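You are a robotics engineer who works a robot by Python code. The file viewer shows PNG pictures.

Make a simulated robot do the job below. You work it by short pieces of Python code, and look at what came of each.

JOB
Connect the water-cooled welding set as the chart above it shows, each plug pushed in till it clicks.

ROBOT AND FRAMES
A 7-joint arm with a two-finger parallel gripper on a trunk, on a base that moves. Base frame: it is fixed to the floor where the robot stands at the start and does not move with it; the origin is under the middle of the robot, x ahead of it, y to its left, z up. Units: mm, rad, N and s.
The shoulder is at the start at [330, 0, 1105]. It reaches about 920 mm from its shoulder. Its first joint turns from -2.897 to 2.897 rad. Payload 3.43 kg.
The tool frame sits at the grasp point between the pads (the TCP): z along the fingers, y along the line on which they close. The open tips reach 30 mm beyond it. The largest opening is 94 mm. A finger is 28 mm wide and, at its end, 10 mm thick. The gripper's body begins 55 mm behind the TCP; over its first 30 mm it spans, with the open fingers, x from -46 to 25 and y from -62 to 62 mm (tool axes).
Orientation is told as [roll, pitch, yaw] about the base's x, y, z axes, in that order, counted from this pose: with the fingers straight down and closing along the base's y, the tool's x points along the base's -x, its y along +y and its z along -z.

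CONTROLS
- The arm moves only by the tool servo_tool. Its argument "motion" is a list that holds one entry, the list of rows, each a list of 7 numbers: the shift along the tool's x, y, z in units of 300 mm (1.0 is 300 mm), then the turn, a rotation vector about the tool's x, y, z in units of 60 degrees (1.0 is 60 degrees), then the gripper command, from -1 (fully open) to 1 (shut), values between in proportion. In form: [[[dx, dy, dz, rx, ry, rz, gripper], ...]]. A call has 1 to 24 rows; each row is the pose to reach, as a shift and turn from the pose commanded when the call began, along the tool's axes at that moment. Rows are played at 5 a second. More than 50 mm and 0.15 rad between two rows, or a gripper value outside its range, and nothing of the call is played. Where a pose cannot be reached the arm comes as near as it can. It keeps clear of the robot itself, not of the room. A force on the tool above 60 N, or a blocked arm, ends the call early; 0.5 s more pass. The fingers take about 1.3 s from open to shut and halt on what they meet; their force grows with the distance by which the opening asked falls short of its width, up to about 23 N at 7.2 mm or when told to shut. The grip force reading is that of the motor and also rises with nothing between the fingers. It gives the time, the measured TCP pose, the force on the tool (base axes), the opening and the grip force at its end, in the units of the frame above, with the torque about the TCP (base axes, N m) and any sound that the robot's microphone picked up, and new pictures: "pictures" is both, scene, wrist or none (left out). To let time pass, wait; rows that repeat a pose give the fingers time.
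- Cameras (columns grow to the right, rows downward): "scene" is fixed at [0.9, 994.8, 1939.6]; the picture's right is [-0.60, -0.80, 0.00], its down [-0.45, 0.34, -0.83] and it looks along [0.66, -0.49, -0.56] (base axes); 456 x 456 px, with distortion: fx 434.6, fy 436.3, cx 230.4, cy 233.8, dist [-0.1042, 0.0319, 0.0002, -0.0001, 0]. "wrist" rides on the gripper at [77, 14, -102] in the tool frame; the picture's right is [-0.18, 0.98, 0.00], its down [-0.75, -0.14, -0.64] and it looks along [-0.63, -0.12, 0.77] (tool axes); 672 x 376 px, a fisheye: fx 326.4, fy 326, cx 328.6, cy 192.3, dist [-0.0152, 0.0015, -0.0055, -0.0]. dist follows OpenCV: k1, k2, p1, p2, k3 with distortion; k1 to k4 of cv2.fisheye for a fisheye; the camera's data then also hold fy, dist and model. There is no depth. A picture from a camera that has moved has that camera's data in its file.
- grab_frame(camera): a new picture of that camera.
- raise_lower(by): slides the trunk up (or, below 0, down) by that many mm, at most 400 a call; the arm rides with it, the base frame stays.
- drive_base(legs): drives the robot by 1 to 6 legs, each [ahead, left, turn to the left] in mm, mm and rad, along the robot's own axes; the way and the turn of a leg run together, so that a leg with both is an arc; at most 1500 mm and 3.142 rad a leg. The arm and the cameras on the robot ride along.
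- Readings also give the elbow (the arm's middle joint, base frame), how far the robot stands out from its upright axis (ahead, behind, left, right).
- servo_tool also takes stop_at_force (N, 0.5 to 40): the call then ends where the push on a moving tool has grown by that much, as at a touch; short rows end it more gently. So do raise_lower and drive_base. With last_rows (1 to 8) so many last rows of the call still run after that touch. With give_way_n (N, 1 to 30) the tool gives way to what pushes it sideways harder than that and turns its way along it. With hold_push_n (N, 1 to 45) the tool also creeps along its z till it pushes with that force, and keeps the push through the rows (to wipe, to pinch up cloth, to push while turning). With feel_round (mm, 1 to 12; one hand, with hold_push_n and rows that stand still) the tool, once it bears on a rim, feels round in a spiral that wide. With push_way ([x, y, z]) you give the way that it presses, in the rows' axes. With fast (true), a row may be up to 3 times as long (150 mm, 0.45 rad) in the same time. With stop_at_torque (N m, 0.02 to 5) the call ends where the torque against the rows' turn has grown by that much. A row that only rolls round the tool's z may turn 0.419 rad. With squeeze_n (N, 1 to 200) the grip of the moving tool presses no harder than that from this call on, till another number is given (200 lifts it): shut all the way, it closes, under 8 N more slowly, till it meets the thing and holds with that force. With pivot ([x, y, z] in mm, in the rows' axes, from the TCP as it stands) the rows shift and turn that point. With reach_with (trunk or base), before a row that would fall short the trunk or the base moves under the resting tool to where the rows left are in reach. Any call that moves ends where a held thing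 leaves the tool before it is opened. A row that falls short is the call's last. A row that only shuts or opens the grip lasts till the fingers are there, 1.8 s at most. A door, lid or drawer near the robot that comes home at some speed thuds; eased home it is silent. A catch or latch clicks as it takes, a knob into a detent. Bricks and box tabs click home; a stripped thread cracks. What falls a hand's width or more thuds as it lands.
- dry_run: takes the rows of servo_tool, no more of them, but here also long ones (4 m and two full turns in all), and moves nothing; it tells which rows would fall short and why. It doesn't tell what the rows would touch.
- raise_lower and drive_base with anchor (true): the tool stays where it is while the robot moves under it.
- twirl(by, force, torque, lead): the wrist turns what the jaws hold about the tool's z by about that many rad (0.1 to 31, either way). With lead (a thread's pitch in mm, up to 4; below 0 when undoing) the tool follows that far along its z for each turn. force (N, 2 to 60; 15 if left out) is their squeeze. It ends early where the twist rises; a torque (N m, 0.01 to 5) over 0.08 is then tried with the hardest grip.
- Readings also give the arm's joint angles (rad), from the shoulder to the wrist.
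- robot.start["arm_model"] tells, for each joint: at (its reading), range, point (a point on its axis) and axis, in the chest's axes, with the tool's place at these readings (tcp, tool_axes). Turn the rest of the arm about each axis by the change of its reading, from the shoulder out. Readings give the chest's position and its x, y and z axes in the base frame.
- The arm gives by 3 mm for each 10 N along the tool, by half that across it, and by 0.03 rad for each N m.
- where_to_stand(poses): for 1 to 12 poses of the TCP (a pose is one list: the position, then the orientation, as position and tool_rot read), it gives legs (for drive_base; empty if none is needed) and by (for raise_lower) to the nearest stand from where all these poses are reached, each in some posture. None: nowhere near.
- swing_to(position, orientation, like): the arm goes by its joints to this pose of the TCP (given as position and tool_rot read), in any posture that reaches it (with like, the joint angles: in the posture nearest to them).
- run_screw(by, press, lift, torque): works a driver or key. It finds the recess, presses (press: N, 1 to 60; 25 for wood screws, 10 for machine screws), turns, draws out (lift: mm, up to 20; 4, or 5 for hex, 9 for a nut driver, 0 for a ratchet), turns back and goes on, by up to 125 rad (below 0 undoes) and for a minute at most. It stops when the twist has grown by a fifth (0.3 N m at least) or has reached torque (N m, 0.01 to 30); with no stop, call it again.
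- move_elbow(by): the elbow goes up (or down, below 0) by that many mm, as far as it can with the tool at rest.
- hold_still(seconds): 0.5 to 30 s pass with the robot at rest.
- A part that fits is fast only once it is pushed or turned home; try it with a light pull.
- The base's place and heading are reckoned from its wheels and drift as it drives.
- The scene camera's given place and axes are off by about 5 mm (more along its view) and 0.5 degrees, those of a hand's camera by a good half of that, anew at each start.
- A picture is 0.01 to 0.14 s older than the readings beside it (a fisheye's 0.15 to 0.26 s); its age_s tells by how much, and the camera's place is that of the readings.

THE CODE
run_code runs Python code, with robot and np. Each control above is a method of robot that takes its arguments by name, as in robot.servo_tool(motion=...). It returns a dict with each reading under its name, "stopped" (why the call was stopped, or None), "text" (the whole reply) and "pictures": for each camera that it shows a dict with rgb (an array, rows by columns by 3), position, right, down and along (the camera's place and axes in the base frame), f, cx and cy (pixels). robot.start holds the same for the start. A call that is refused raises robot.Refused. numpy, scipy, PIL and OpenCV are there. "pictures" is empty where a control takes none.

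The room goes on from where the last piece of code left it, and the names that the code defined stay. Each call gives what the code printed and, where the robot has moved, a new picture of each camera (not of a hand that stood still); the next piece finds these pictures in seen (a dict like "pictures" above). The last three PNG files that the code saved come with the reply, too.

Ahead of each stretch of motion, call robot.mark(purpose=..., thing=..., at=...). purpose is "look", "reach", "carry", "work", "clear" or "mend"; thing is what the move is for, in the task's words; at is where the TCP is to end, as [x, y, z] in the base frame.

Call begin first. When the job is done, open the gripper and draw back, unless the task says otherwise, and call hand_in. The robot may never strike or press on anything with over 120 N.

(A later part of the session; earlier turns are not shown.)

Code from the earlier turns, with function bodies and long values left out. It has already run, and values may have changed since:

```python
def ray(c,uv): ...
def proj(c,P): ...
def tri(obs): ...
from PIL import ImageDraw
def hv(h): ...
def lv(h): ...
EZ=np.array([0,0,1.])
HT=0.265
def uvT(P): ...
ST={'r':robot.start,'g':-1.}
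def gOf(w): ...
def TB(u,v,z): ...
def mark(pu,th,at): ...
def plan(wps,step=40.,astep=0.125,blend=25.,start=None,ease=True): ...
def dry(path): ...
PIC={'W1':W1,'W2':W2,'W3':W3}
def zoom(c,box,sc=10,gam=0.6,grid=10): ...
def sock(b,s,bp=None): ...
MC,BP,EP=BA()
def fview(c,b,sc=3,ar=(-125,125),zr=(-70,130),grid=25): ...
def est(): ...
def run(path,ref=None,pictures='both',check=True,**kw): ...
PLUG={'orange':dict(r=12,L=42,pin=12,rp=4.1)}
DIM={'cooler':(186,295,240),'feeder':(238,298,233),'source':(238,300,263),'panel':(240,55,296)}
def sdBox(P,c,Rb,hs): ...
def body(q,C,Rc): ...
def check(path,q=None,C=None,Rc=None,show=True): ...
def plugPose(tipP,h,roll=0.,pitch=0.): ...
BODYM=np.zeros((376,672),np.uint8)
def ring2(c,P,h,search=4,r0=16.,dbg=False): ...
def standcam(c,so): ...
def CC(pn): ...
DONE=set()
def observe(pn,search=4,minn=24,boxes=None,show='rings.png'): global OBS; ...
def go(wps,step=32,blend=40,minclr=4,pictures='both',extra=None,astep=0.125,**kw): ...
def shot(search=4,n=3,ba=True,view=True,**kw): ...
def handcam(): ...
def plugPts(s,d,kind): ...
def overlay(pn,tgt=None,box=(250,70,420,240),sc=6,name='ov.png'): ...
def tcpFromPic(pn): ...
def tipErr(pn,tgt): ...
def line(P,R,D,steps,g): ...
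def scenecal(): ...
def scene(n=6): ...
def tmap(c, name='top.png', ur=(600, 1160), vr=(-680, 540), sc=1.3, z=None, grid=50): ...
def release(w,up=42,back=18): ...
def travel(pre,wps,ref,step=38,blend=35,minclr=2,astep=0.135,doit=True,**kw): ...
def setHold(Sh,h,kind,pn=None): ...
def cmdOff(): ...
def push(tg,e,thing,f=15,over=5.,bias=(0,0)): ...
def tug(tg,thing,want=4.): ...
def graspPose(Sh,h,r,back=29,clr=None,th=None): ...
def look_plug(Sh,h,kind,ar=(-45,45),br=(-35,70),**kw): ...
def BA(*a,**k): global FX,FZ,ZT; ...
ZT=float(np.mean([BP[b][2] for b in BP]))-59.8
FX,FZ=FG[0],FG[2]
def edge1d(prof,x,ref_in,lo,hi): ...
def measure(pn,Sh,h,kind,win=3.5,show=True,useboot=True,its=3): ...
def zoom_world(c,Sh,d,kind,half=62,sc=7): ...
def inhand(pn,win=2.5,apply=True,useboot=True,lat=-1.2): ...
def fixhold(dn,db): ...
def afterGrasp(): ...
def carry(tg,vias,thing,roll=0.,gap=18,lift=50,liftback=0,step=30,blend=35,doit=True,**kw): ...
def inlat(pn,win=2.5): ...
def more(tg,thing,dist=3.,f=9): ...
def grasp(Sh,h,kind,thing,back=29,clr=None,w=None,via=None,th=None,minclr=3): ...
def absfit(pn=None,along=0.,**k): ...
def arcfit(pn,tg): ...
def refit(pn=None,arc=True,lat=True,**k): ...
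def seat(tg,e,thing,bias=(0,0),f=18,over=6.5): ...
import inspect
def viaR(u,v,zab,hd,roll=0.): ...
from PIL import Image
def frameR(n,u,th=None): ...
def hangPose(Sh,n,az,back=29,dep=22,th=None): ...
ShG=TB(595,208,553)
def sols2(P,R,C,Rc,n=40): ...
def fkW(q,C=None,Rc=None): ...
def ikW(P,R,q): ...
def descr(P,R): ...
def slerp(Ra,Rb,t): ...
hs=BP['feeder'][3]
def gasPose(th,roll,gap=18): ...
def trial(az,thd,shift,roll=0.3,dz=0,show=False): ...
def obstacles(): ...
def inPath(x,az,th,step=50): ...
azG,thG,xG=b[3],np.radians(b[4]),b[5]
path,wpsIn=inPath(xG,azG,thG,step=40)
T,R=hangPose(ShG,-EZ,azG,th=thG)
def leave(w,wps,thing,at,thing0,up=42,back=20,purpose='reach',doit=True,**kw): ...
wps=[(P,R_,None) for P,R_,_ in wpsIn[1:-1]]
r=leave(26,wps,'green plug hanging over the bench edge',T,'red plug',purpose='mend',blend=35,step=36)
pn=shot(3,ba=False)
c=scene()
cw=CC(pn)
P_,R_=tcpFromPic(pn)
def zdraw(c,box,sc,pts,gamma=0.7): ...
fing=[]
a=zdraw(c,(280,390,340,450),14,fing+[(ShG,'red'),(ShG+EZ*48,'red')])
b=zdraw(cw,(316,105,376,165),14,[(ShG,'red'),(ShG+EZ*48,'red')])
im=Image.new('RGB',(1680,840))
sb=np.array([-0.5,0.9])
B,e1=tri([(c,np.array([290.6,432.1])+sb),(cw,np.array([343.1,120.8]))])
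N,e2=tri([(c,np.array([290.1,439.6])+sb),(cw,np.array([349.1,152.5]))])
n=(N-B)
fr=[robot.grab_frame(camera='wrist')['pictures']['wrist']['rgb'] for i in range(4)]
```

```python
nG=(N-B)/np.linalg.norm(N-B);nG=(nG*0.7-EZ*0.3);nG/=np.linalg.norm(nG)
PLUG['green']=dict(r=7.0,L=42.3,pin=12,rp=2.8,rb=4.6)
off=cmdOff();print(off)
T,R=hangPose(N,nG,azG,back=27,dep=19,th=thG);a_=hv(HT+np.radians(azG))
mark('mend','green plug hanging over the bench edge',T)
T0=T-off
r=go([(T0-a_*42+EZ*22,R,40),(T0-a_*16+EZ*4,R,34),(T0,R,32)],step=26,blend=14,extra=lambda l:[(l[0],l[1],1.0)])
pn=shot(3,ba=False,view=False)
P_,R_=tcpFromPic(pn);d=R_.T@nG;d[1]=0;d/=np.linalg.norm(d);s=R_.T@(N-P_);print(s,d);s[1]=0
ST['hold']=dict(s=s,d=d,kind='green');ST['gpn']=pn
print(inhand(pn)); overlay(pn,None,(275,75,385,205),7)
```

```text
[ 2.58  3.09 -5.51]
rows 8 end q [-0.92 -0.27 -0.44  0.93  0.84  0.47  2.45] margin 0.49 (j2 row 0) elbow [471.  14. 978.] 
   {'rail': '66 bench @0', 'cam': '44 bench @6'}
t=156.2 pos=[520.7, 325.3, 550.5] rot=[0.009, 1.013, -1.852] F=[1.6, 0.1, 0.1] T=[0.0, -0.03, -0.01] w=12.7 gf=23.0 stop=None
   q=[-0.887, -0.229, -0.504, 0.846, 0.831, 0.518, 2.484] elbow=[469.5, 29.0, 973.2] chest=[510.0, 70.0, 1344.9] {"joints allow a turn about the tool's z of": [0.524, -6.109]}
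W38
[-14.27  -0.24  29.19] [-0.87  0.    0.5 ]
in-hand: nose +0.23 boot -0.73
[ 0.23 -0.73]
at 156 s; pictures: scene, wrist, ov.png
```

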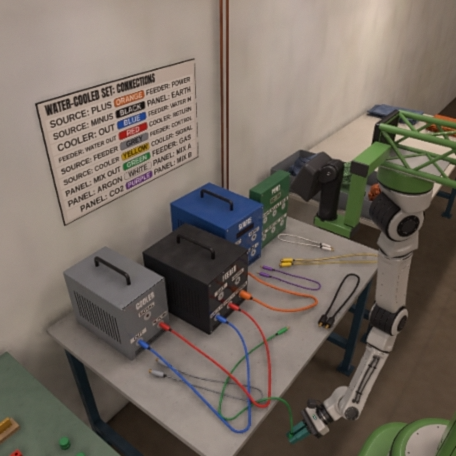

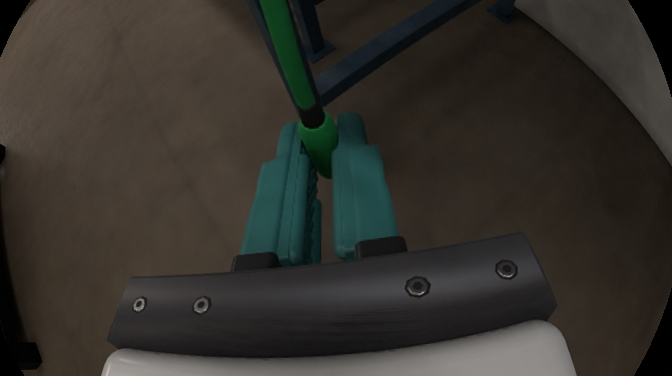

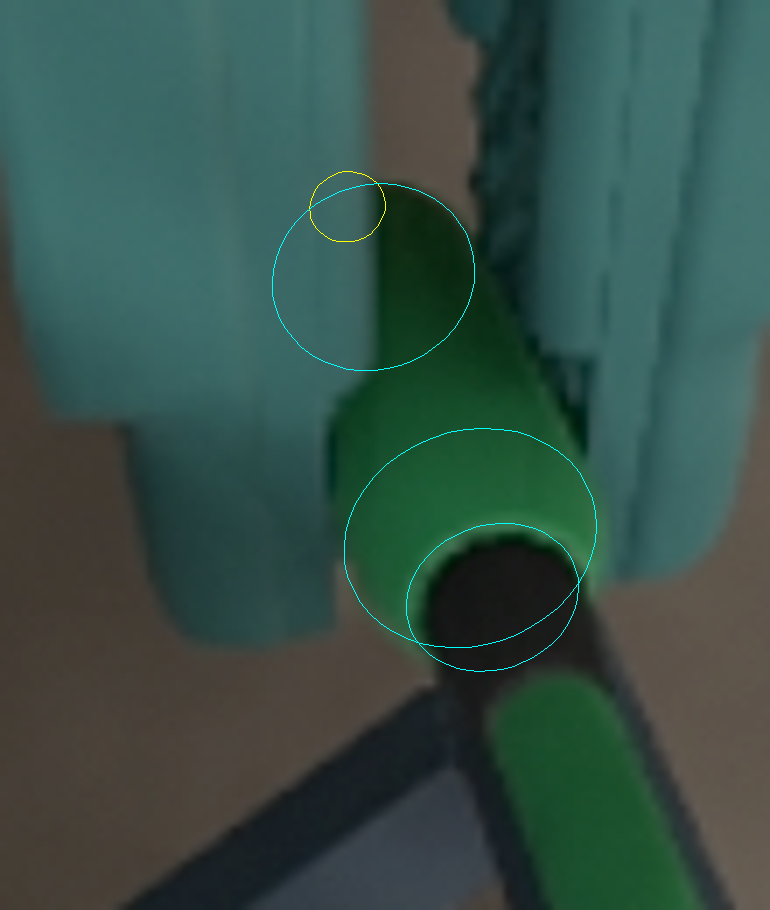

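```python
PLUG['green']['rb']=4.4;afterGrasp()
tg=('feeder','GAS');roll=0.1
P,R=ST['cmd'];Tq,Rq=plugPose(sock(*tg)-hv(hs)*18,hs,roll)
vias=[(P+EZ*140-hv(HT)*8,slerp(R,Rq,0.05),None),(TB(598,172,855),slerp(R,Rq,0.27),None),(TB(760,150,945),slerp(R,Rq,0.65),None)]
carry(tg,vias,'green plug',roll,lift=0,doit=False)
e=carry(tg,vias,'green plug',roll,lift=0,step=32)
e=refit()
```

```text
in-hand: nose +0.23 boot -0.52
rows 27 end q [-0.57  0.06 -0.    2.02 -0.19 -1.58  0.52] margin 0.14 (j4 row 15) elbow [549. 115. 977.] 
   {'hand': '37 feeder @26', 'rail': '17 feeder @26', 'cam': '30 bench @1'}
every row is in reach
rows 25 end q [-0.59 -0.01 -0.03  2.1  -0.21 -1.6   0.56] margin 0.14 (j4 row 15) elbow [531.  96. 974.] 
   {'hand': '51 bench @5', 'rail': '19 bench @6', 'cam': '30 bench @1'}
t=161.9 pos=[859.0, 334.7, 939.0] rot=[0.113, -0.53, 0.24] F=[-0.6, 1.3, -1.3] T=[0.02, -0.04, -0.08] w=12.4 gf=23.1 stop=None
   q=[-0.527, -0.019, -0.094, 2.107, -0.222, -1.588, 0.565] elbow=[526.0, 91.4, 973.3] chest=[510.3, 69.6, 1344.6] {"joints allow a turn about the tool's z of": [2.443, -3.491]}
   cooler SIGNAL off [-1.4 -0.8] r 16.06 n 72 rms 0.12
   feeder CONTROL off [-0.  -0.7] r 16.01 n 72 rms 0.08
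   source MINUS off [ 0.8 -1.4] r 15.79 n 66 rms 0.09
   source FEEDER off [ 0.8 -1. ] r 15.87 n 67 rms 0.10
cost 54.9 mount [ 0.81 -0.9   3.73] [-0.    0.22  0.17] sd [0.2  0.81 0.55] finger [ 13.13 -13.59  27.82   1.    -0.99] last stand [ 0.52 -0.18 -0.07]
   cooler [977.93 604.05 842.04   0.29  50.05  -0.    79.76] 16.67 deg sd [0.5  0.44 0.97] 0.18
   feeder [927.86 306.9  842.03   0.31  74.84  50.22  79.73] 17.49 deg sd [0.33 0.25 0.94] 0.08
   source [1106.77   97.17  841.95    0.23   60.03   60.07   79.67] 13.12 deg sd [0.49 0.44 0.96] 0.26
   panel [1200.8  -144.68  841.98    0.28   74.98   74.65   89.7 ] 16.02 deg sd [0.95 0.89 1.01] 0.17
   [] {'W28': [-0.45, 0.53, 0.25, 0.01, -0.01, 0.05], 'W39': [0.91, -0.29, 0.17, -0.01, -0.07, -0.0]}
W39
in-hand: nose -0.04 boot -0.42
slip since grasp [-0.37 -0.  ]
tip (along,left,up) [-19.04  -1.63  -0.48] axis err yaw -0.62 pitch 0.41 deg
in-hand: nose -0.04 boot -0.42
tip (along,left,up) [-19.03  -1.58  -0.95] axis err yaw -0.57 pitch -0.09 deg
arc: ring seen right -0.22 up -0.01 (n 20, -40..48 deg, rms 0.40)
-> e [-19.03  -1.81  -0.94]
at 162 s; pictures: scene, wrist, w.png, ov.png
```

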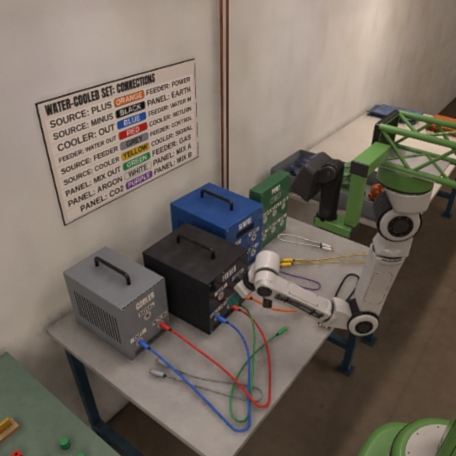

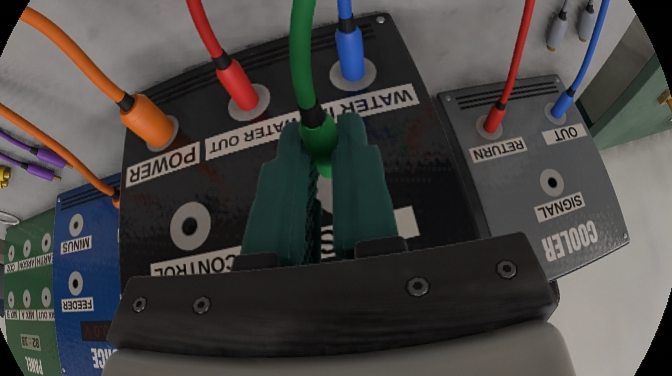

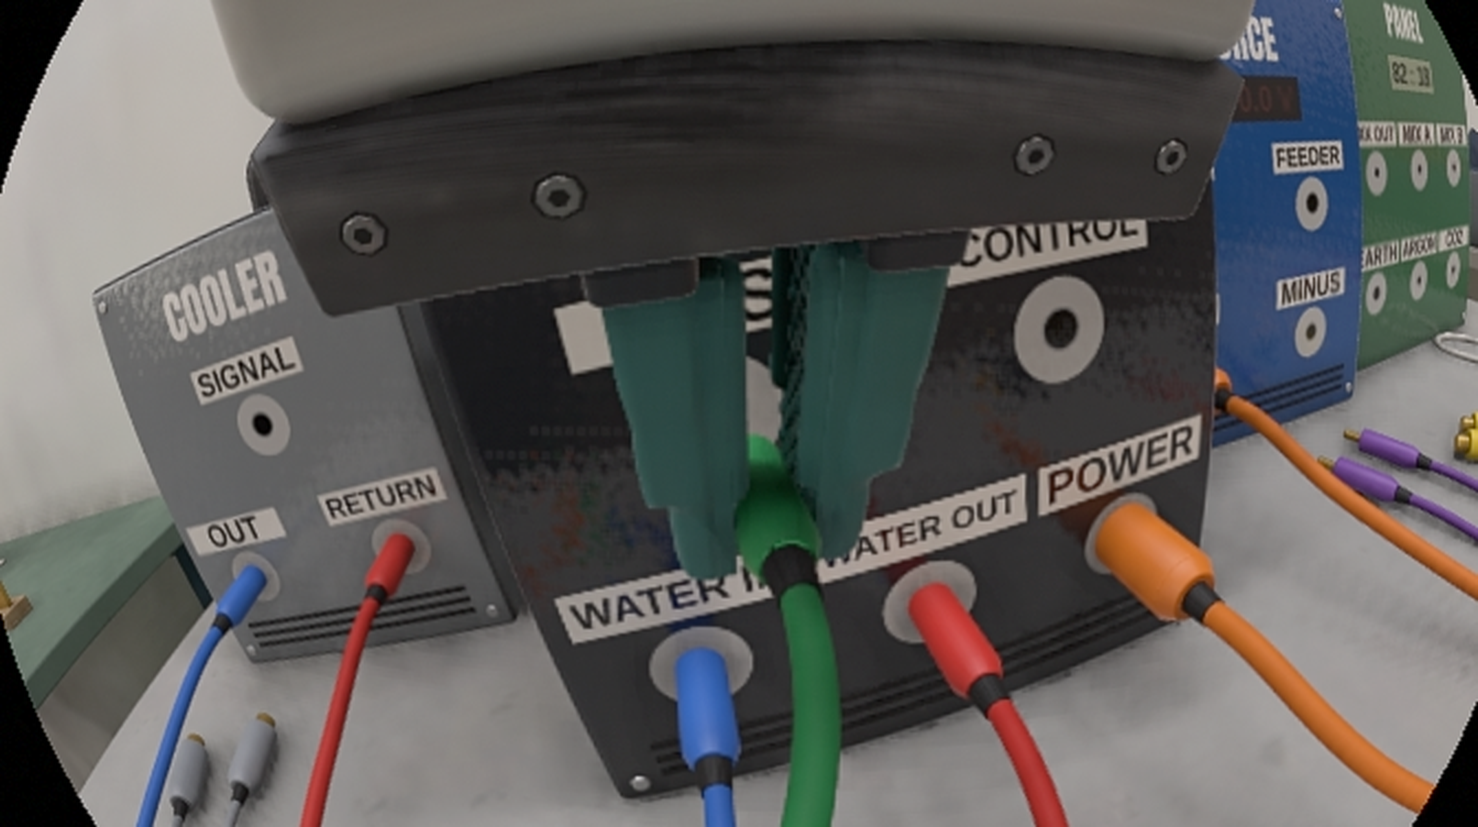

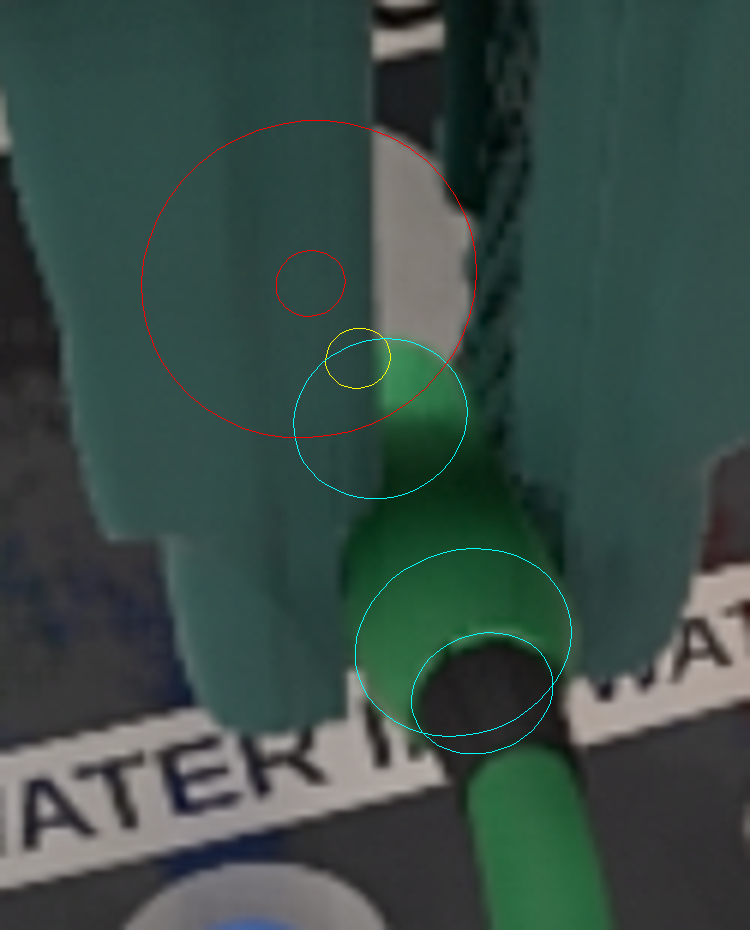

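```python
F=seat(tg,e,'green plug')
c=scene();tmap(c,'top.png',sc=1.1)
```

```text
t=165.3 pos=[888.4, 344.0, 939.9] rot=[0.108, -0.521, 0.238] F=[-13.0, -8.0, 2.0] T=[-0.13, 0.12, -0.05] w=12.4 gf=22.8 stop=None
   q=[-0.504, 0.066, -0.077, 2.016, -0.195, -1.587, 0.538] elbow=[555.0, 116.4, 976.7] chest=[509.7, 69.3, 1344.8] {"joints allow a turn about the tool's z of": [2.443, -3.491]}
depth 13.2 of 12.0; force along -14.8 left -3.7 up 2.0; heard None
t=166.2 pos=[888.5, 344.0, 940.0] rot=[0.106, -0.517, 0.24] F=[-19.2, -11.7, 3.8] T=[-0.17, 0.2, -0.05] w=12.4 gf=23.1 stop=None
   q=[-0.503, 0.07, -0.077, 2.014, -0.192, -1.592, 0.534] elbow=[554.1, 120.2, 976.6] chest=[508.7, 69.2, 1345.6] {"joints allow a turn about the tool's z of": [2.443, -3.491]}
force along -21.8 moved 0.1 None
NO SNAP
   cooler SIGNAL off [ 0.7 -1.8] r 15.96 n 71 rms 0.09
   feeder CONTROL off [-0.2 -0.1] r 15.83 n 72 rms 0.06
   source MINUS off [-0.9  0.4] r 15.64 n 69 rms 0.11
   source FEEDER off [-1.3  0.2] r 15.71 n 65 rms 0.09
cost 61.7 mount [ 0.84 -0.78  3.63] [-0.01  0.21  0.18] sd [0.19 0.8  0.54] finger [ 13.08 -13.63  27.68   1.    -1.  ] last stand [ 0.66 -0.2  -0.07]
   cooler [977.98 603.92 842.16   0.29  50.04   0.    79.6 ] 16.65 deg sd [0.49 0.44 0.96] 0.18
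   feeder [927.91 306.86 842.16   0.31  74.85  50.23  79.76] 17.49 deg sd [0.33 0.25 0.93] 0.08
   source [1106.83   97.12  842.06    0.23   60.05   60.05   79.68] 13.10 deg sd [0.49 0.44 0.95] 0.26
   panel [1200.79 -144.77  842.11    0.28   74.97   74.65   89.7 ] 16.01 deg sd [0.95 0.88 1.  ] 0.17
   [] {'W39': [1.06, -0.31, 0.15, -0.03, -0.05, 0.01], 'W40': [-0.78, 0.07, 0.6, 0.16, -0.04, -0.05]}
W40
in-hand: nose +0.72 boot -0.58
tip (along,left,up) [13.19 -0.56 -1.02] axis err yaw -0.69 pitch -0.84 deg
at 166 s; pictures: scene, wrist, w.png, ov.png, top.png
```

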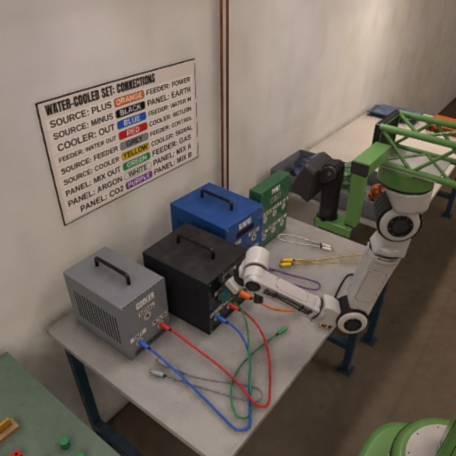

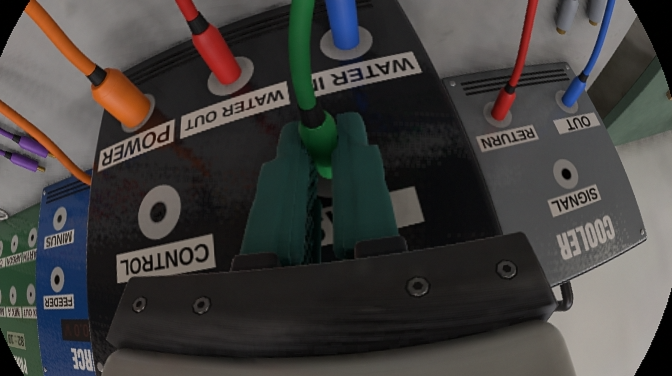

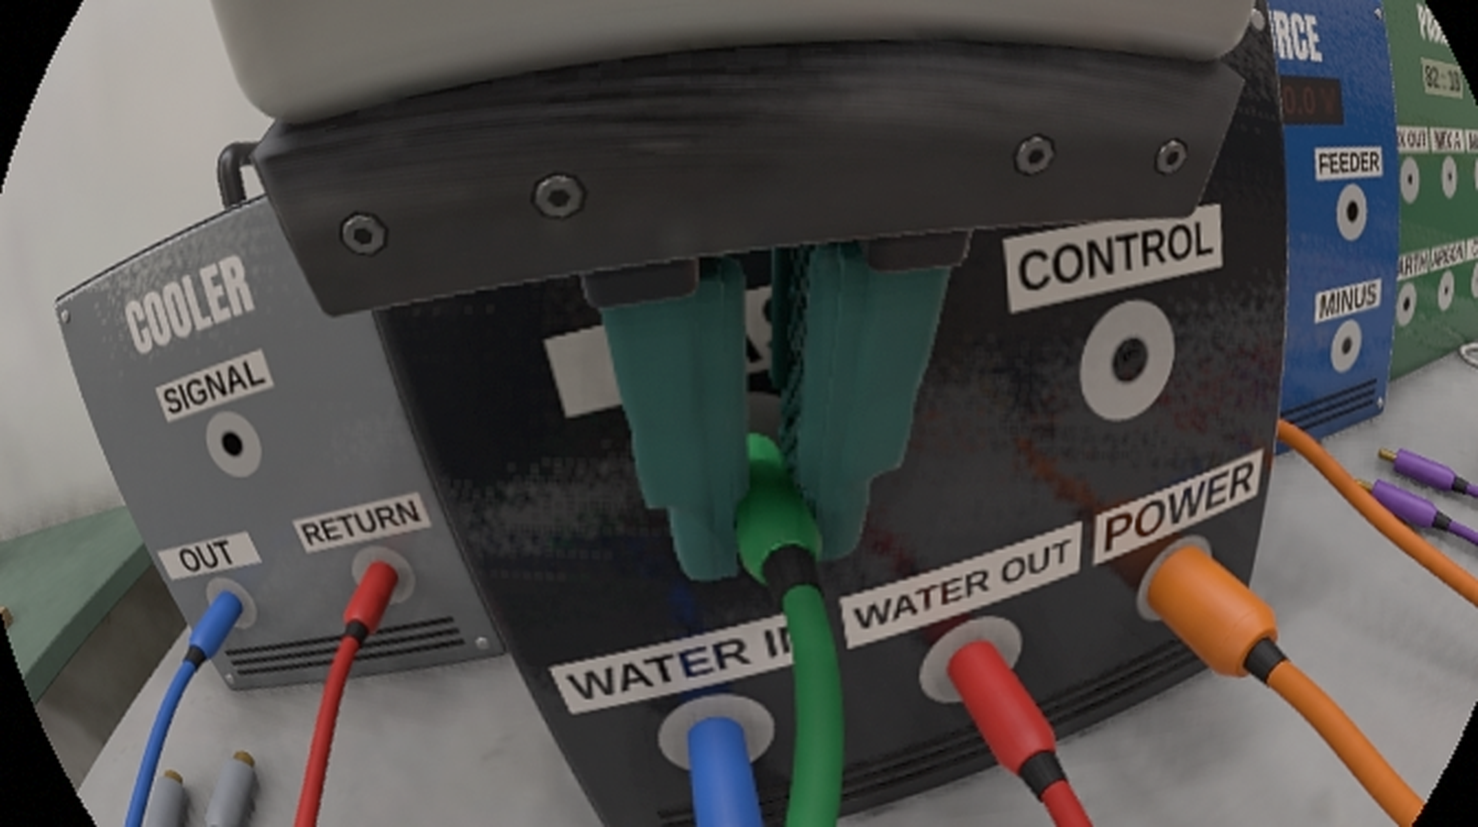

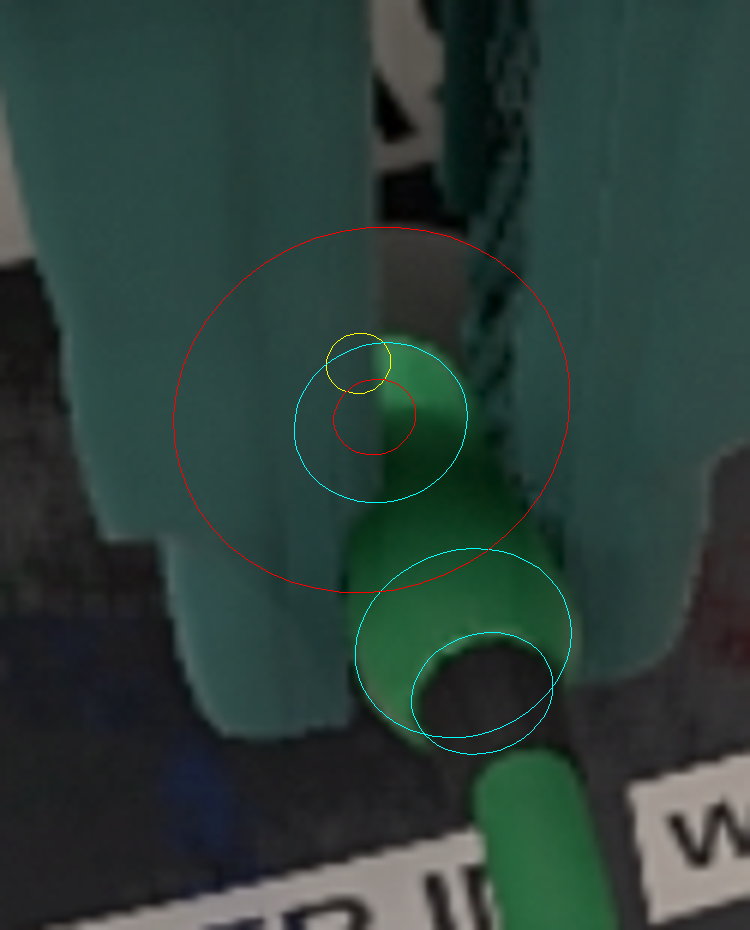

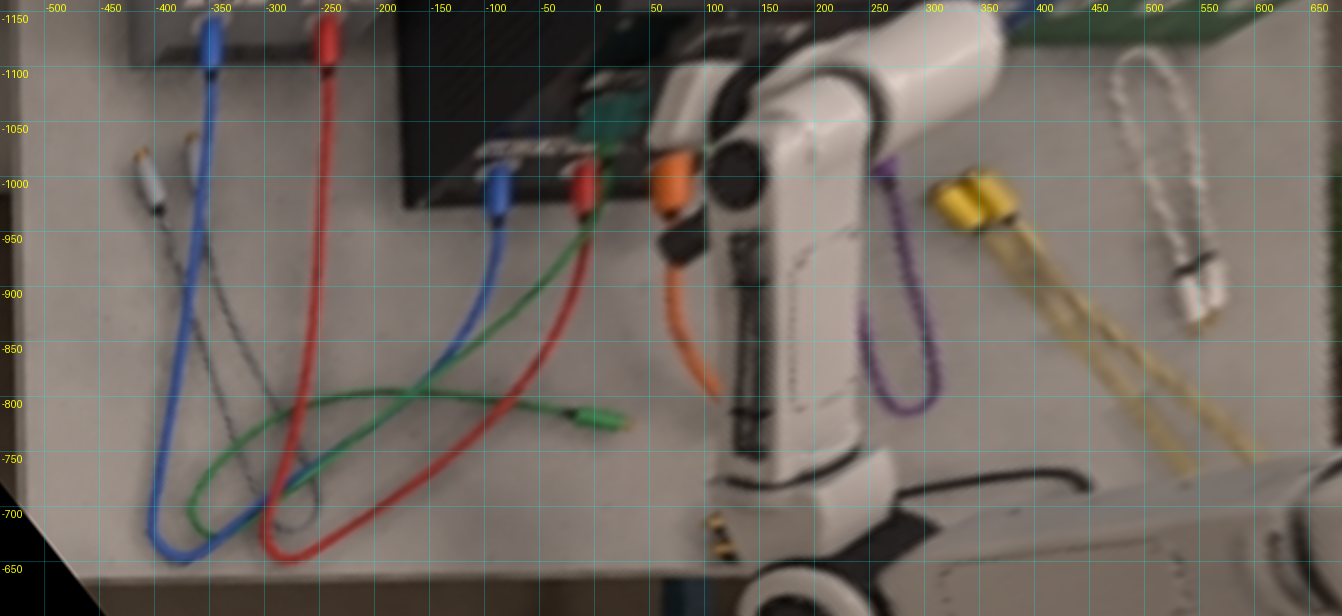

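```python
def more2(tg,thing,dist=3.,f=10,k=0.17):
    hs=BP[tg[0]][3];n=hv(hs);ref=ST.get('cmd') or est();P,R=ref;P0=np.array(ST['r']['position']);F=np.array(ST['r']['contact_force'])
    Fl=F-n*(F@n)+EZ*0.5;dl=Fl*k
    mark('work','%s into %s: %s'%(thing,tg[0].upper(),tg[1]),P+n*dist)
    r=run(line(P+dl,R,n,[dist/4]*4,1.),ref,pictures='wrist',check=False,stop_at_force=f);F=np.array(r['contact_force'])
    print('shift',dl,'force along %.1f left %.1f up %.1f moved %.1f'%(F@n,F@lv(hs),F[2],(np.array(r['position'])-P0)@n),r.get('heard'));return r
r=more2(tg,'green plug')
if r.get('heard') and 'snap' in str(r['heard']): tug(tg,'green plug')
```

```text
t=167.8 pos=[888.7, 343.7, 940.0] rot=[0.112, -0.515, 0.245] F=[-4.9, -1.9, 0.8] T=[-0.06, 0.07, 0.02] w=12.4 gf=22.9 stop=stopped in row 4: the force on the tool changed by as much as was asked; the commanded pose now lies on the row's line, as far along as the tool got
   q=[-0.501, 0.066, -0.075, 2.021, -0.183, -1.592, 0.524] elbow=[549.3, 116.7, 977.2] chest=[509.7, 70.6, 1345.7] {"joints allow a turn about the tool's z of": [2.443, -3.491], 'stopped in row 4': "the force on the tool changed by as much as was asked; the commanded pose now lies on the row's line, as far along as the tool got"}
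shift [ 0.28 -0.87  0.73] force along -5.2 left -0.3 up 0.8 moved 0.1 None
at 168 s; pictures: scene, wrist
```

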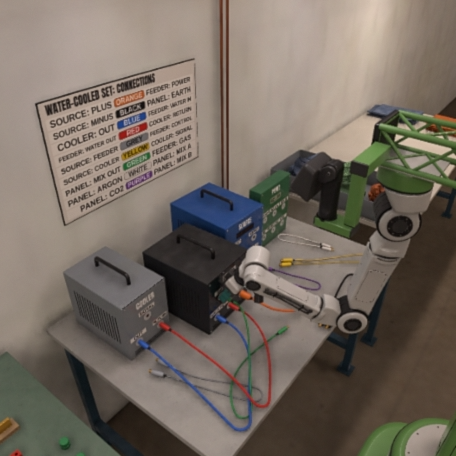

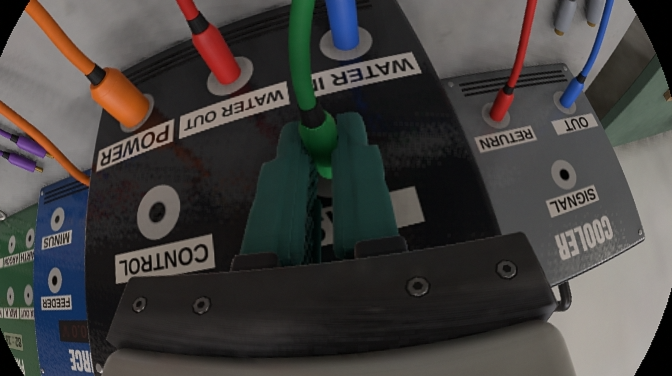

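```python
n=hv(BP['feeder'][3]);ref=est();P,R=ref
mark('mend','green plug: grip it further back',P-n*6.5)
g=gOf(18.5)
r=run([(P-n*0.8,R,1.0),(P-n*0.8,R,g),(P-n*4,R,g),(P-n*7.5,R,g),(P-n*7.5,R,1.0)],ref,check=False,pictures='wrist')
H=ST['hold'];H['s']=H['s']+H['d']*6
pn=shot(3,minn=18,show=None,view=False);print(inhand(pn));overlay(pn,tg,(270,80,395,235),6);tipErr(pn,tg);print(r.get('heard'))
```

```text
t=169.8 pos=[882.0, 343.0, 941.3] rot=[0.112, -0.536, 0.243] F=[0.9, -0.2, 0.2] T=[0.05, -0.02, -0.01] w=12.3 gf=23.4 stop=None
   q=[-0.508, 0.042, -0.082, 2.042, -0.202, -1.574, 0.538] elbow=[544.2, 108.2, 976.7] chest=[509.6, 70.5, 1345.7] {"joints allow a turn about the tool's z of": [2.443, -3.491]}
   cooler SIGNAL off [-1.2  0.2] r 15.92 n 70 rms 0.08
   feeder CONTROL off [-1.6 -0. ] r 15.90 n 72 rms 0.05
   source MINUS off [-1.6  0. ] r 15.75 n 65 rms 0.11
   source FEEDER off [-1.4 -0.1] r 15.77 n 67 rms 0.09
cost 64.1 mount [ 0.85 -0.7   3.62] [-0.    0.21  0.18] sd [0.19 0.79 0.53] finger [ 13.04 -13.66  27.61   1.    -1.01] last stand [ 0.65 -0.12 -0.07]
   cooler [977.96 603.99 842.23   0.29  50.04   0.    79.63] 16.65 deg sd [0.49 0.43 0.95] 0.18
   feeder [927.92 306.94 842.22   0.31  74.84  50.21  79.75] 17.49 deg sd [0.32 0.24 0.91] 0.08
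   source [1106.87   97.15  842.11    0.23   60.05   60.08   79.69] 13.11 deg sd [0.49 0.43 0.93] 0.26
   panel [1200.82 -144.74  842.16    0.28   74.98   74.66   89.71] 16.01 deg sd [0.95 0.88 0.99] 0.17
   [] {'W40': [-0.81, 0.19, 0.59, 0.16, -0.05, -0.05], 'W41': [0.17, -1.21, 0.11, -0.02, 0.02, -0.0]}
W41
in-hand: nose -0.90 boot -2.47
[-0.9  -2.47]
tip (along,left,up) [12.93 -0.48  0.39] axis err yaw -0.32 pitch 0.25 deg
None
at 170 s; pictures: scene, wrist, ov.png
```

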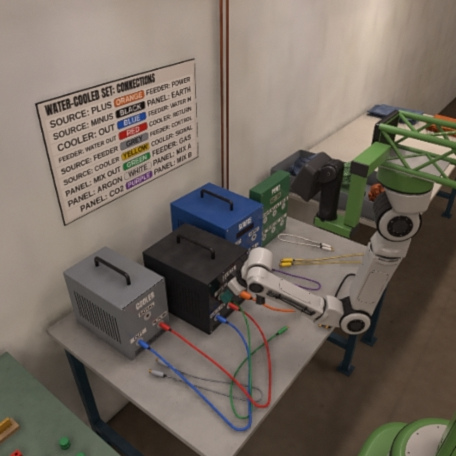

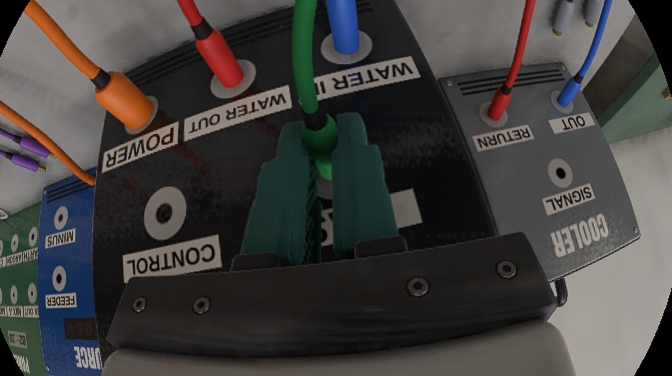

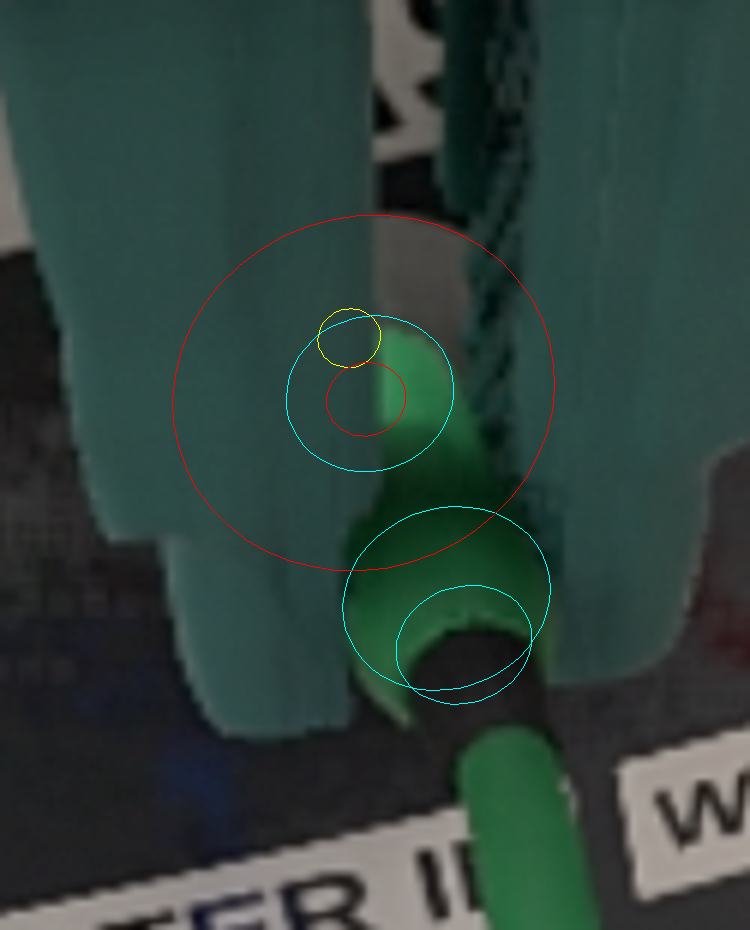

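```python
print(inhand(pn,win=4.5))
P,R=ST['cmd'];P0=np.array(ST['r']['position'])
mark('work','green plug into FEEDER: GAS',P+n*3)
r=run(line(P+EZ*0.4,R,n,[1.5]*6,1.),(P,R),pictures='wrist',check=False,stop_at_force=18);F=np.array(r['contact_force'])
print('force along %.1f left %.1f up %.1f moved %.1f'%(F@n,F@lv(hs),F[2],(np.array(r['position'])-P0)@n),r.get('heard'))
if r.get('heard') and 'snap' in str(r['heard']): tug(tg,'green plug')
```

```text
in-hand: nose -0.90 boot -2.99
[-0.9  -2.99]
t=171.2 pos=[885.5, 344.5, 940.5] rot=[0.108, -0.52, 0.242] F=[-16.1, -7.4, -0.3] T=[-0.19, 0.33, 0.04] w=12.3 gf=23.3 stop=None
   q=[-0.503, 0.061, -0.08, 2.026, -0.194, -1.592, 0.532] elbow=[549.0, 112.7, 977.4] chest=[509.3, 69.2, 1344.1] {"joints allow a turn about the tool's z of": [2.443, -3.491], 'heard': 'snap'}
force along -17.6 left -2.2 up -0.3 moved 3.8 snap
t=172.0 pos=[885.5, 344.4, 940.0] rot=[0.114, -0.536, 0.237] F=[3.3, 0.2, 0.1] T=[0.03, 0.02, 0.05] w=12.3 gf=22.6 stop=None
   q=[-0.504, 0.049, -0.082, 2.033, -0.201, -1.573, 0.538] elbow=[546.2, 110.6, 976.9] chest=[511.0, 70.1, 1345.8] {"joints allow a turn about the tool's z of": [2.443, -3.491]}
pull: force along socket 3.2 N, moved -0.0 of 7.0 None
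at 172 s; pictures: scene, wrist
```

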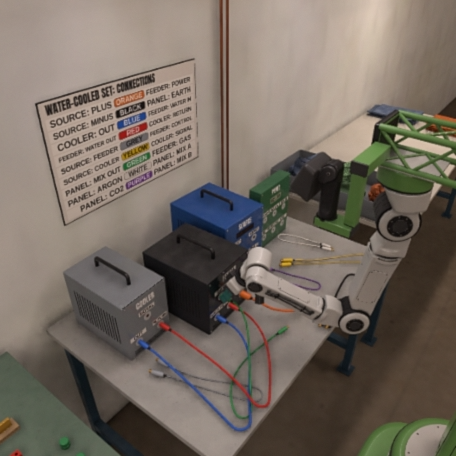

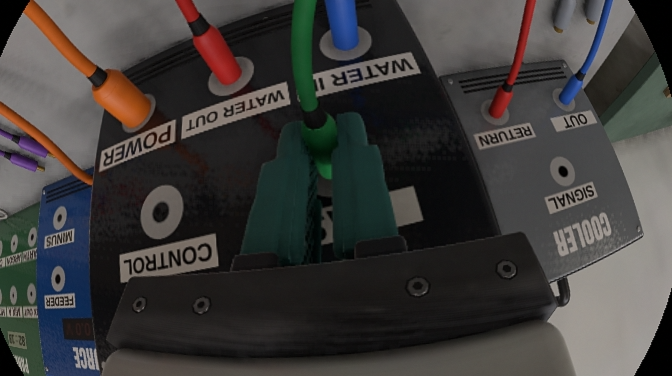

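```python
print(DIM,FX,FZ,DONE)
for b in DIM:
    x=BP[b];w=DIM[b][0];print(b,'left corner',uvT(np.r_[x[:2],0]+lv(x[3])*w/2).round(),'right corner',uvT(np.r_[x[:2],0]-lv(x[3])*w/2).round())
for s in ('EARTH','ARGON','CO2','MIX OUT','MIX A','MIX B'):
    try: print(s,uvT(sock('panel',s)),sock('panel',s)[2])
    except Exception as ex: print(s,ex)
c=scene();tmap(c,'top.png',ur=(880,1100),vr=(-450,-180),sc=4,z=ZT+11,grid=20)
for pn_ in list(PIC)[-14:]:
    cc=CC(pn_);P=TB(975,-340,ZT+11);d=P-cc['position'];uv=proj(cc,P[None])[0]
    if d@np.array(cc['along'])>0 and 10<uv[0]<662 and 10<uv[1]<366 and not BODYM[int(uv[1]),int(uv[0])]: print(pn_,'dist %.0f'%np.linalg.norm(d),uv.round(),'elev',np.degrees(np.arcsin(-d[2]/np.linalg.norm(d))).round())
```

```text
{'cooler': (186, 295, 240), 'feeder': (238, 298, 233), 'source': (238, 300, 263), 'panel': (240, 55, 296)} 13.043259796973611 27.608867349967667 {('cooler', 'RETURN'), ('source', 'PLUS'), ('cooler', 'OUT'), ('feeder', 'WATER OUT'), ('feeder', 'WATER IN'), ('feeder', 'GAS'), ('feeder', 'POWER')}
cooler left corner [1100.  420.] right corner [1104.  234.]
feeder left corner [971. 172.] right corner [981. -66.]
source left corner [1098.  -77.] right corner [1089. -315.]
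panel left corner [1119. -334.] right corner [1123. -574.]
EARTH [1119.91 -379.22] 842.1615820071723
ARGON [1121.   -454.19] 842.1615820071723
CO2 [1122.08 -529.16] 842.1615820071723
MIX OUT [1119.91 -379.53] 931.86987630952
MIX A [1121.   -454.19] 931.86987630952
MIX B [1122.08 -528.85] 931.86987630952
at 172 s; pictures: top.png
```

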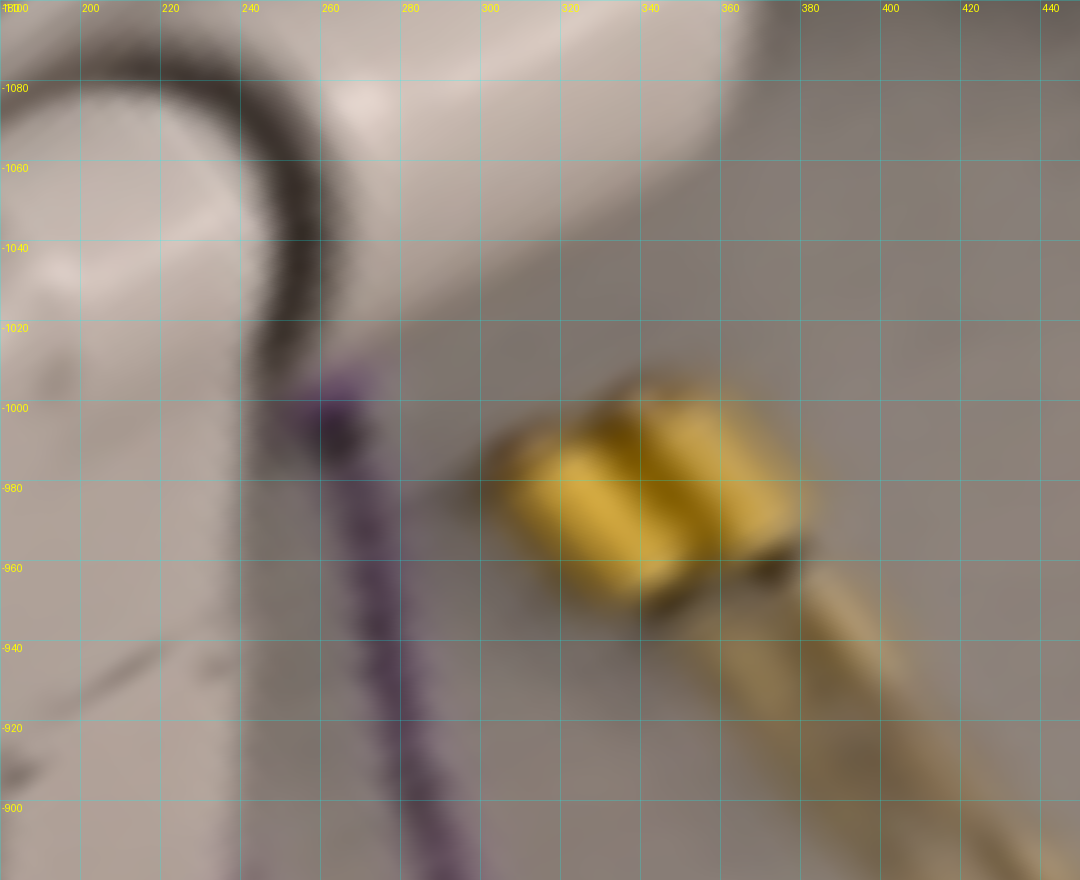

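```python
PLUG['yellow']=dict(r=10.5,L=42.3,pin=10,rp=5,rb=4.5)
Sh=TB(984,-314,ZT+10.5);h=HT+np.radians(42)
T,R=graspPose(Sh,h,10.5,back=30);Tp=T+EZ*55-hv(h)*10
Ra=ST['cmd'][1]
wps=[(TB(885,10,990),slerp(Ra,R,0.2),None),(TB(885,-190,950),slerp(Ra,R,0.65),None),(Tp+EZ*15,R,34),(Tp,R,34)]
r=leave(24,wps,'yellow plug',T,'green plug')
pn=look_plug(Sh,h,'yellow',ar=(-45,55))
```

```text
rows 16 end q [ 0.27  0.43  0.46  1.48  0.2  -1.81 -1.36] margin 0.06 (j6 row 11) elbow [ 696.   54. 1023.] 
   {'hand': '42 feeder @0', 'rail': '22 feeder @0'}
t=173.5 pos=[863.0, 319.0, 982.5] rot=[0.111, -0.531, 0.265] F=[0.1, -0.5, 0.4] T=[0.03, 0.04, -0.02] w=23.5 gf=0.0 stop=None
   q=[-0.497, 0.026, -0.08, 2.21, -0.19, -1.723, 0.478] elbow=[538.5, 104.3, 977.2] chest=[510.6, 70.1, 1345.8] {"joints allow a turn about the tool's z of": [2.443, -3.491]}
t=176.6 pos=[1010.3, -77.4, 869.6] rot=[-0.011, -0.398, 0.997] F=[-0.1, 0.3, -0.5] T=[-0.03, 0.0, 0.02] w=33.7 gf=0.0 stop=None
   q=[0.291, 0.417, 0.424, 1.499, 0.232, -1.801, -1.347] elbow=[692.8, 51.4, 1018.5] chest=[510.5, 69.9, 1345.9] {"joints allow a turn about the tool's z of": [5.236, -1.745]}
   source MINUS off [-0.5 -1.8] r 15.90 n 55 rms 0.11
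   panel EARTH off [-0.7 -1.5] r 16.03 n 70 rms 0.08
   panel ARGON off [-0.6 -1.3] r 16.03 n 72 rms 0.07
   panel CO2 off [-0.7 -1.1] r 15.89 n 56 rms 0.13
   panel MIX A off [-0.8 -1.1] r 15.95 n 72 rms 0.05
cost 67.4 mount [ 0.84 -0.65  3.56] [-0.02  0.2   0.2 ] sd [0.19 0.78 0.52] finger [ 13.02 -13.65  27.49   0.99  -1.03] last stand [ 0.7  -0.14 -0.06]
   cooler [978.03 603.97 842.34   0.29  50.05   0.    79.66] 16.62 deg sd [0.48 0.43 0.94] 0.18
   feeder [927.89 306.9  842.26   0.3   74.84  50.21  79.74] 17.47 deg sd [0.32 0.24 0.9 ] 0.07
   source [1106.86   97.12  842.1     0.23   60.06   60.12   79.69] 13.03 deg sd [0.44 0.41 0.93] 0.26
   panel [1200.26 -144.35  842.25    0.28   74.82   74.52   89.65] 16.02 deg sd [0.57 0.52 0.94] 0.12
   [] {'W41': [0.16, -1.21, 0.08, -0.02, 0.02, -0.01], 'W42': [0.25, -0.1, 1.02, 0.06, -0.02, -0.03]}
W42
cam right -16.6 back 147.8 up 139.3
at 177 s; pictures: scene, wrist, w.png, rings.png, pl.png
```

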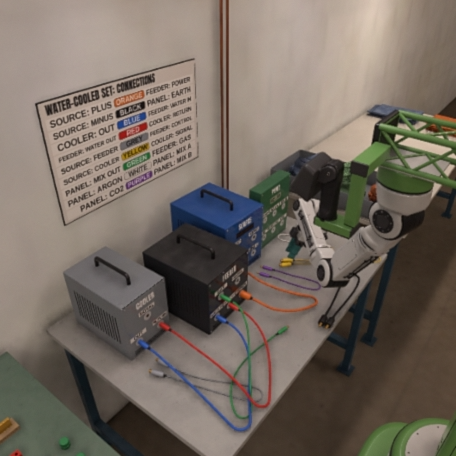

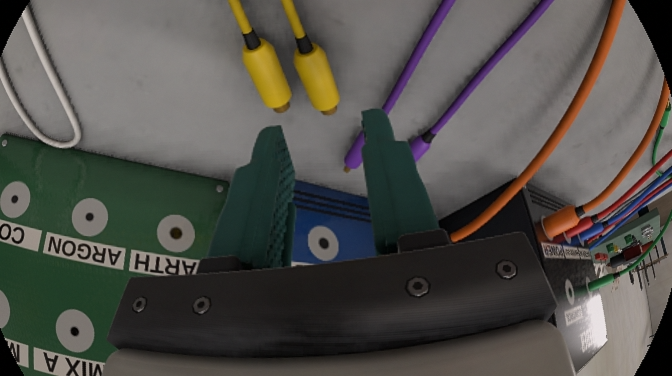

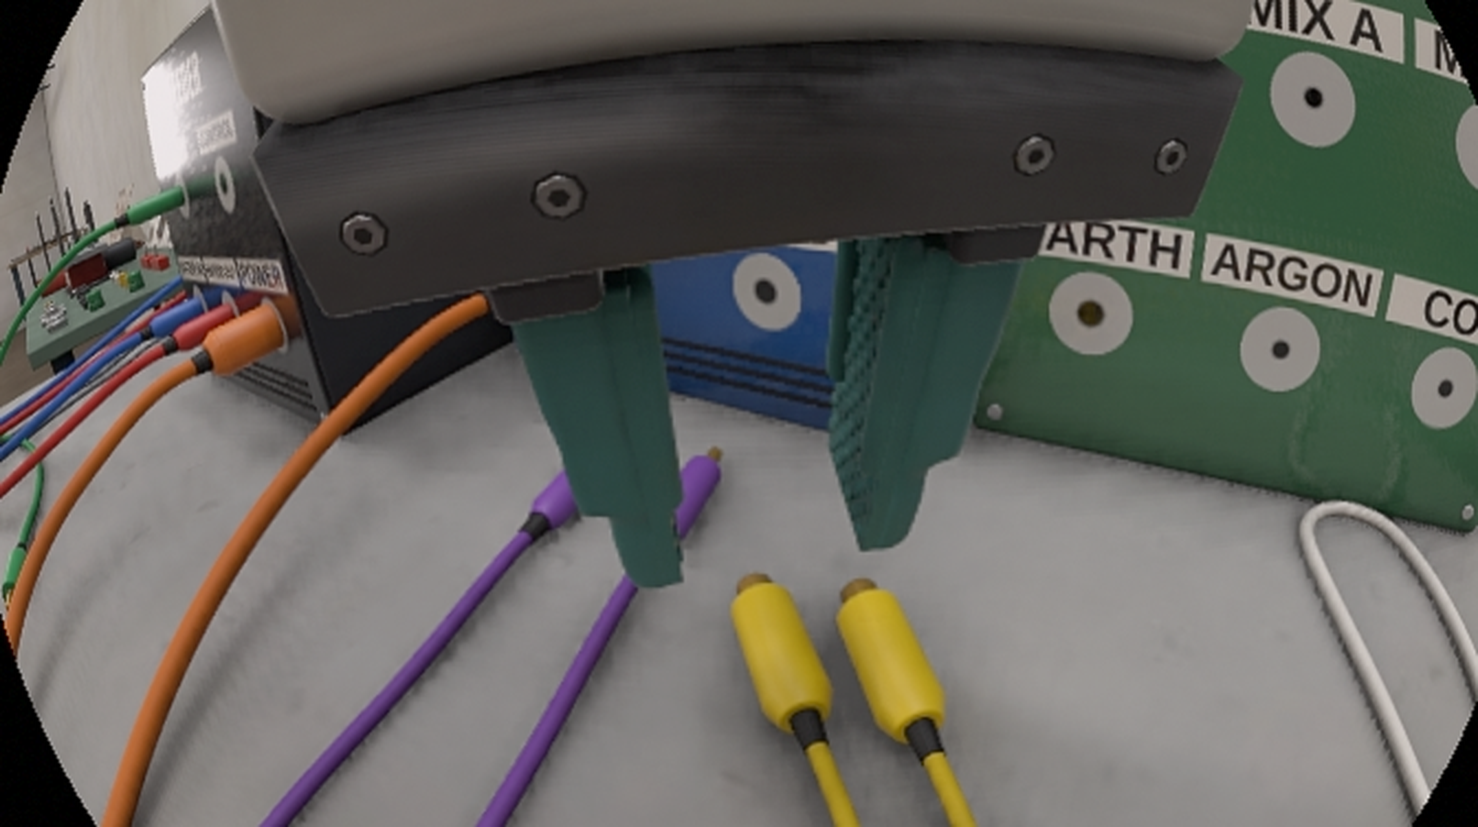

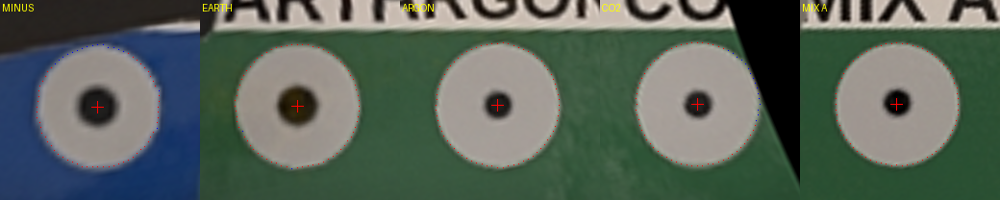

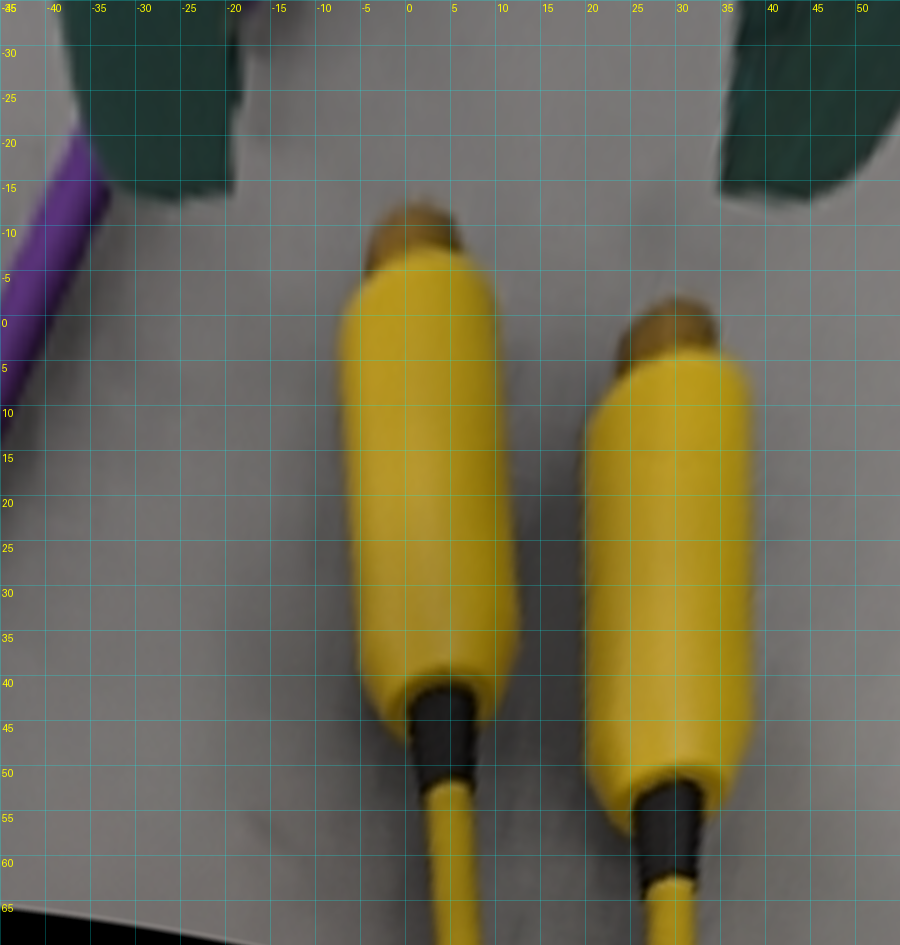

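```python
PLUG['yellow']=dict(r=8.95,L=42.3,pin=8.5,rp=5.2,rb=3.9)
Sh2=Sh-lv(h)*1.2;h2=h+np.radians(4)
ShB,hB=measure(pn,Sh-lv(h)*29.4-hv(h)*10.5,h,'yellow',win=3,show=False)
Sh3,h3=measure(pn,Sh2,h2,'yellow',win=3)
for s in (10,20,30,38): print(s,'gap',((Sh3-hv(h3)*s)-ShB)@lv(hB)-17.9)
```

```text
width 17.48 nose 0.1 boot -0.1 pin -0.1; at u,v [ 995.81 -343.13] heading 42.3
width 17.33 nose -0.2 boot 0.2 pin 0.2; at u,v [ 984.79 -315.28] heading 46.0
10 gap 9.483224691408164
20 gap 8.851512352882214
30 gap 8.219800014356064
38 gap 7.7144301435352105
at 177 s; pictures: pl.png
```

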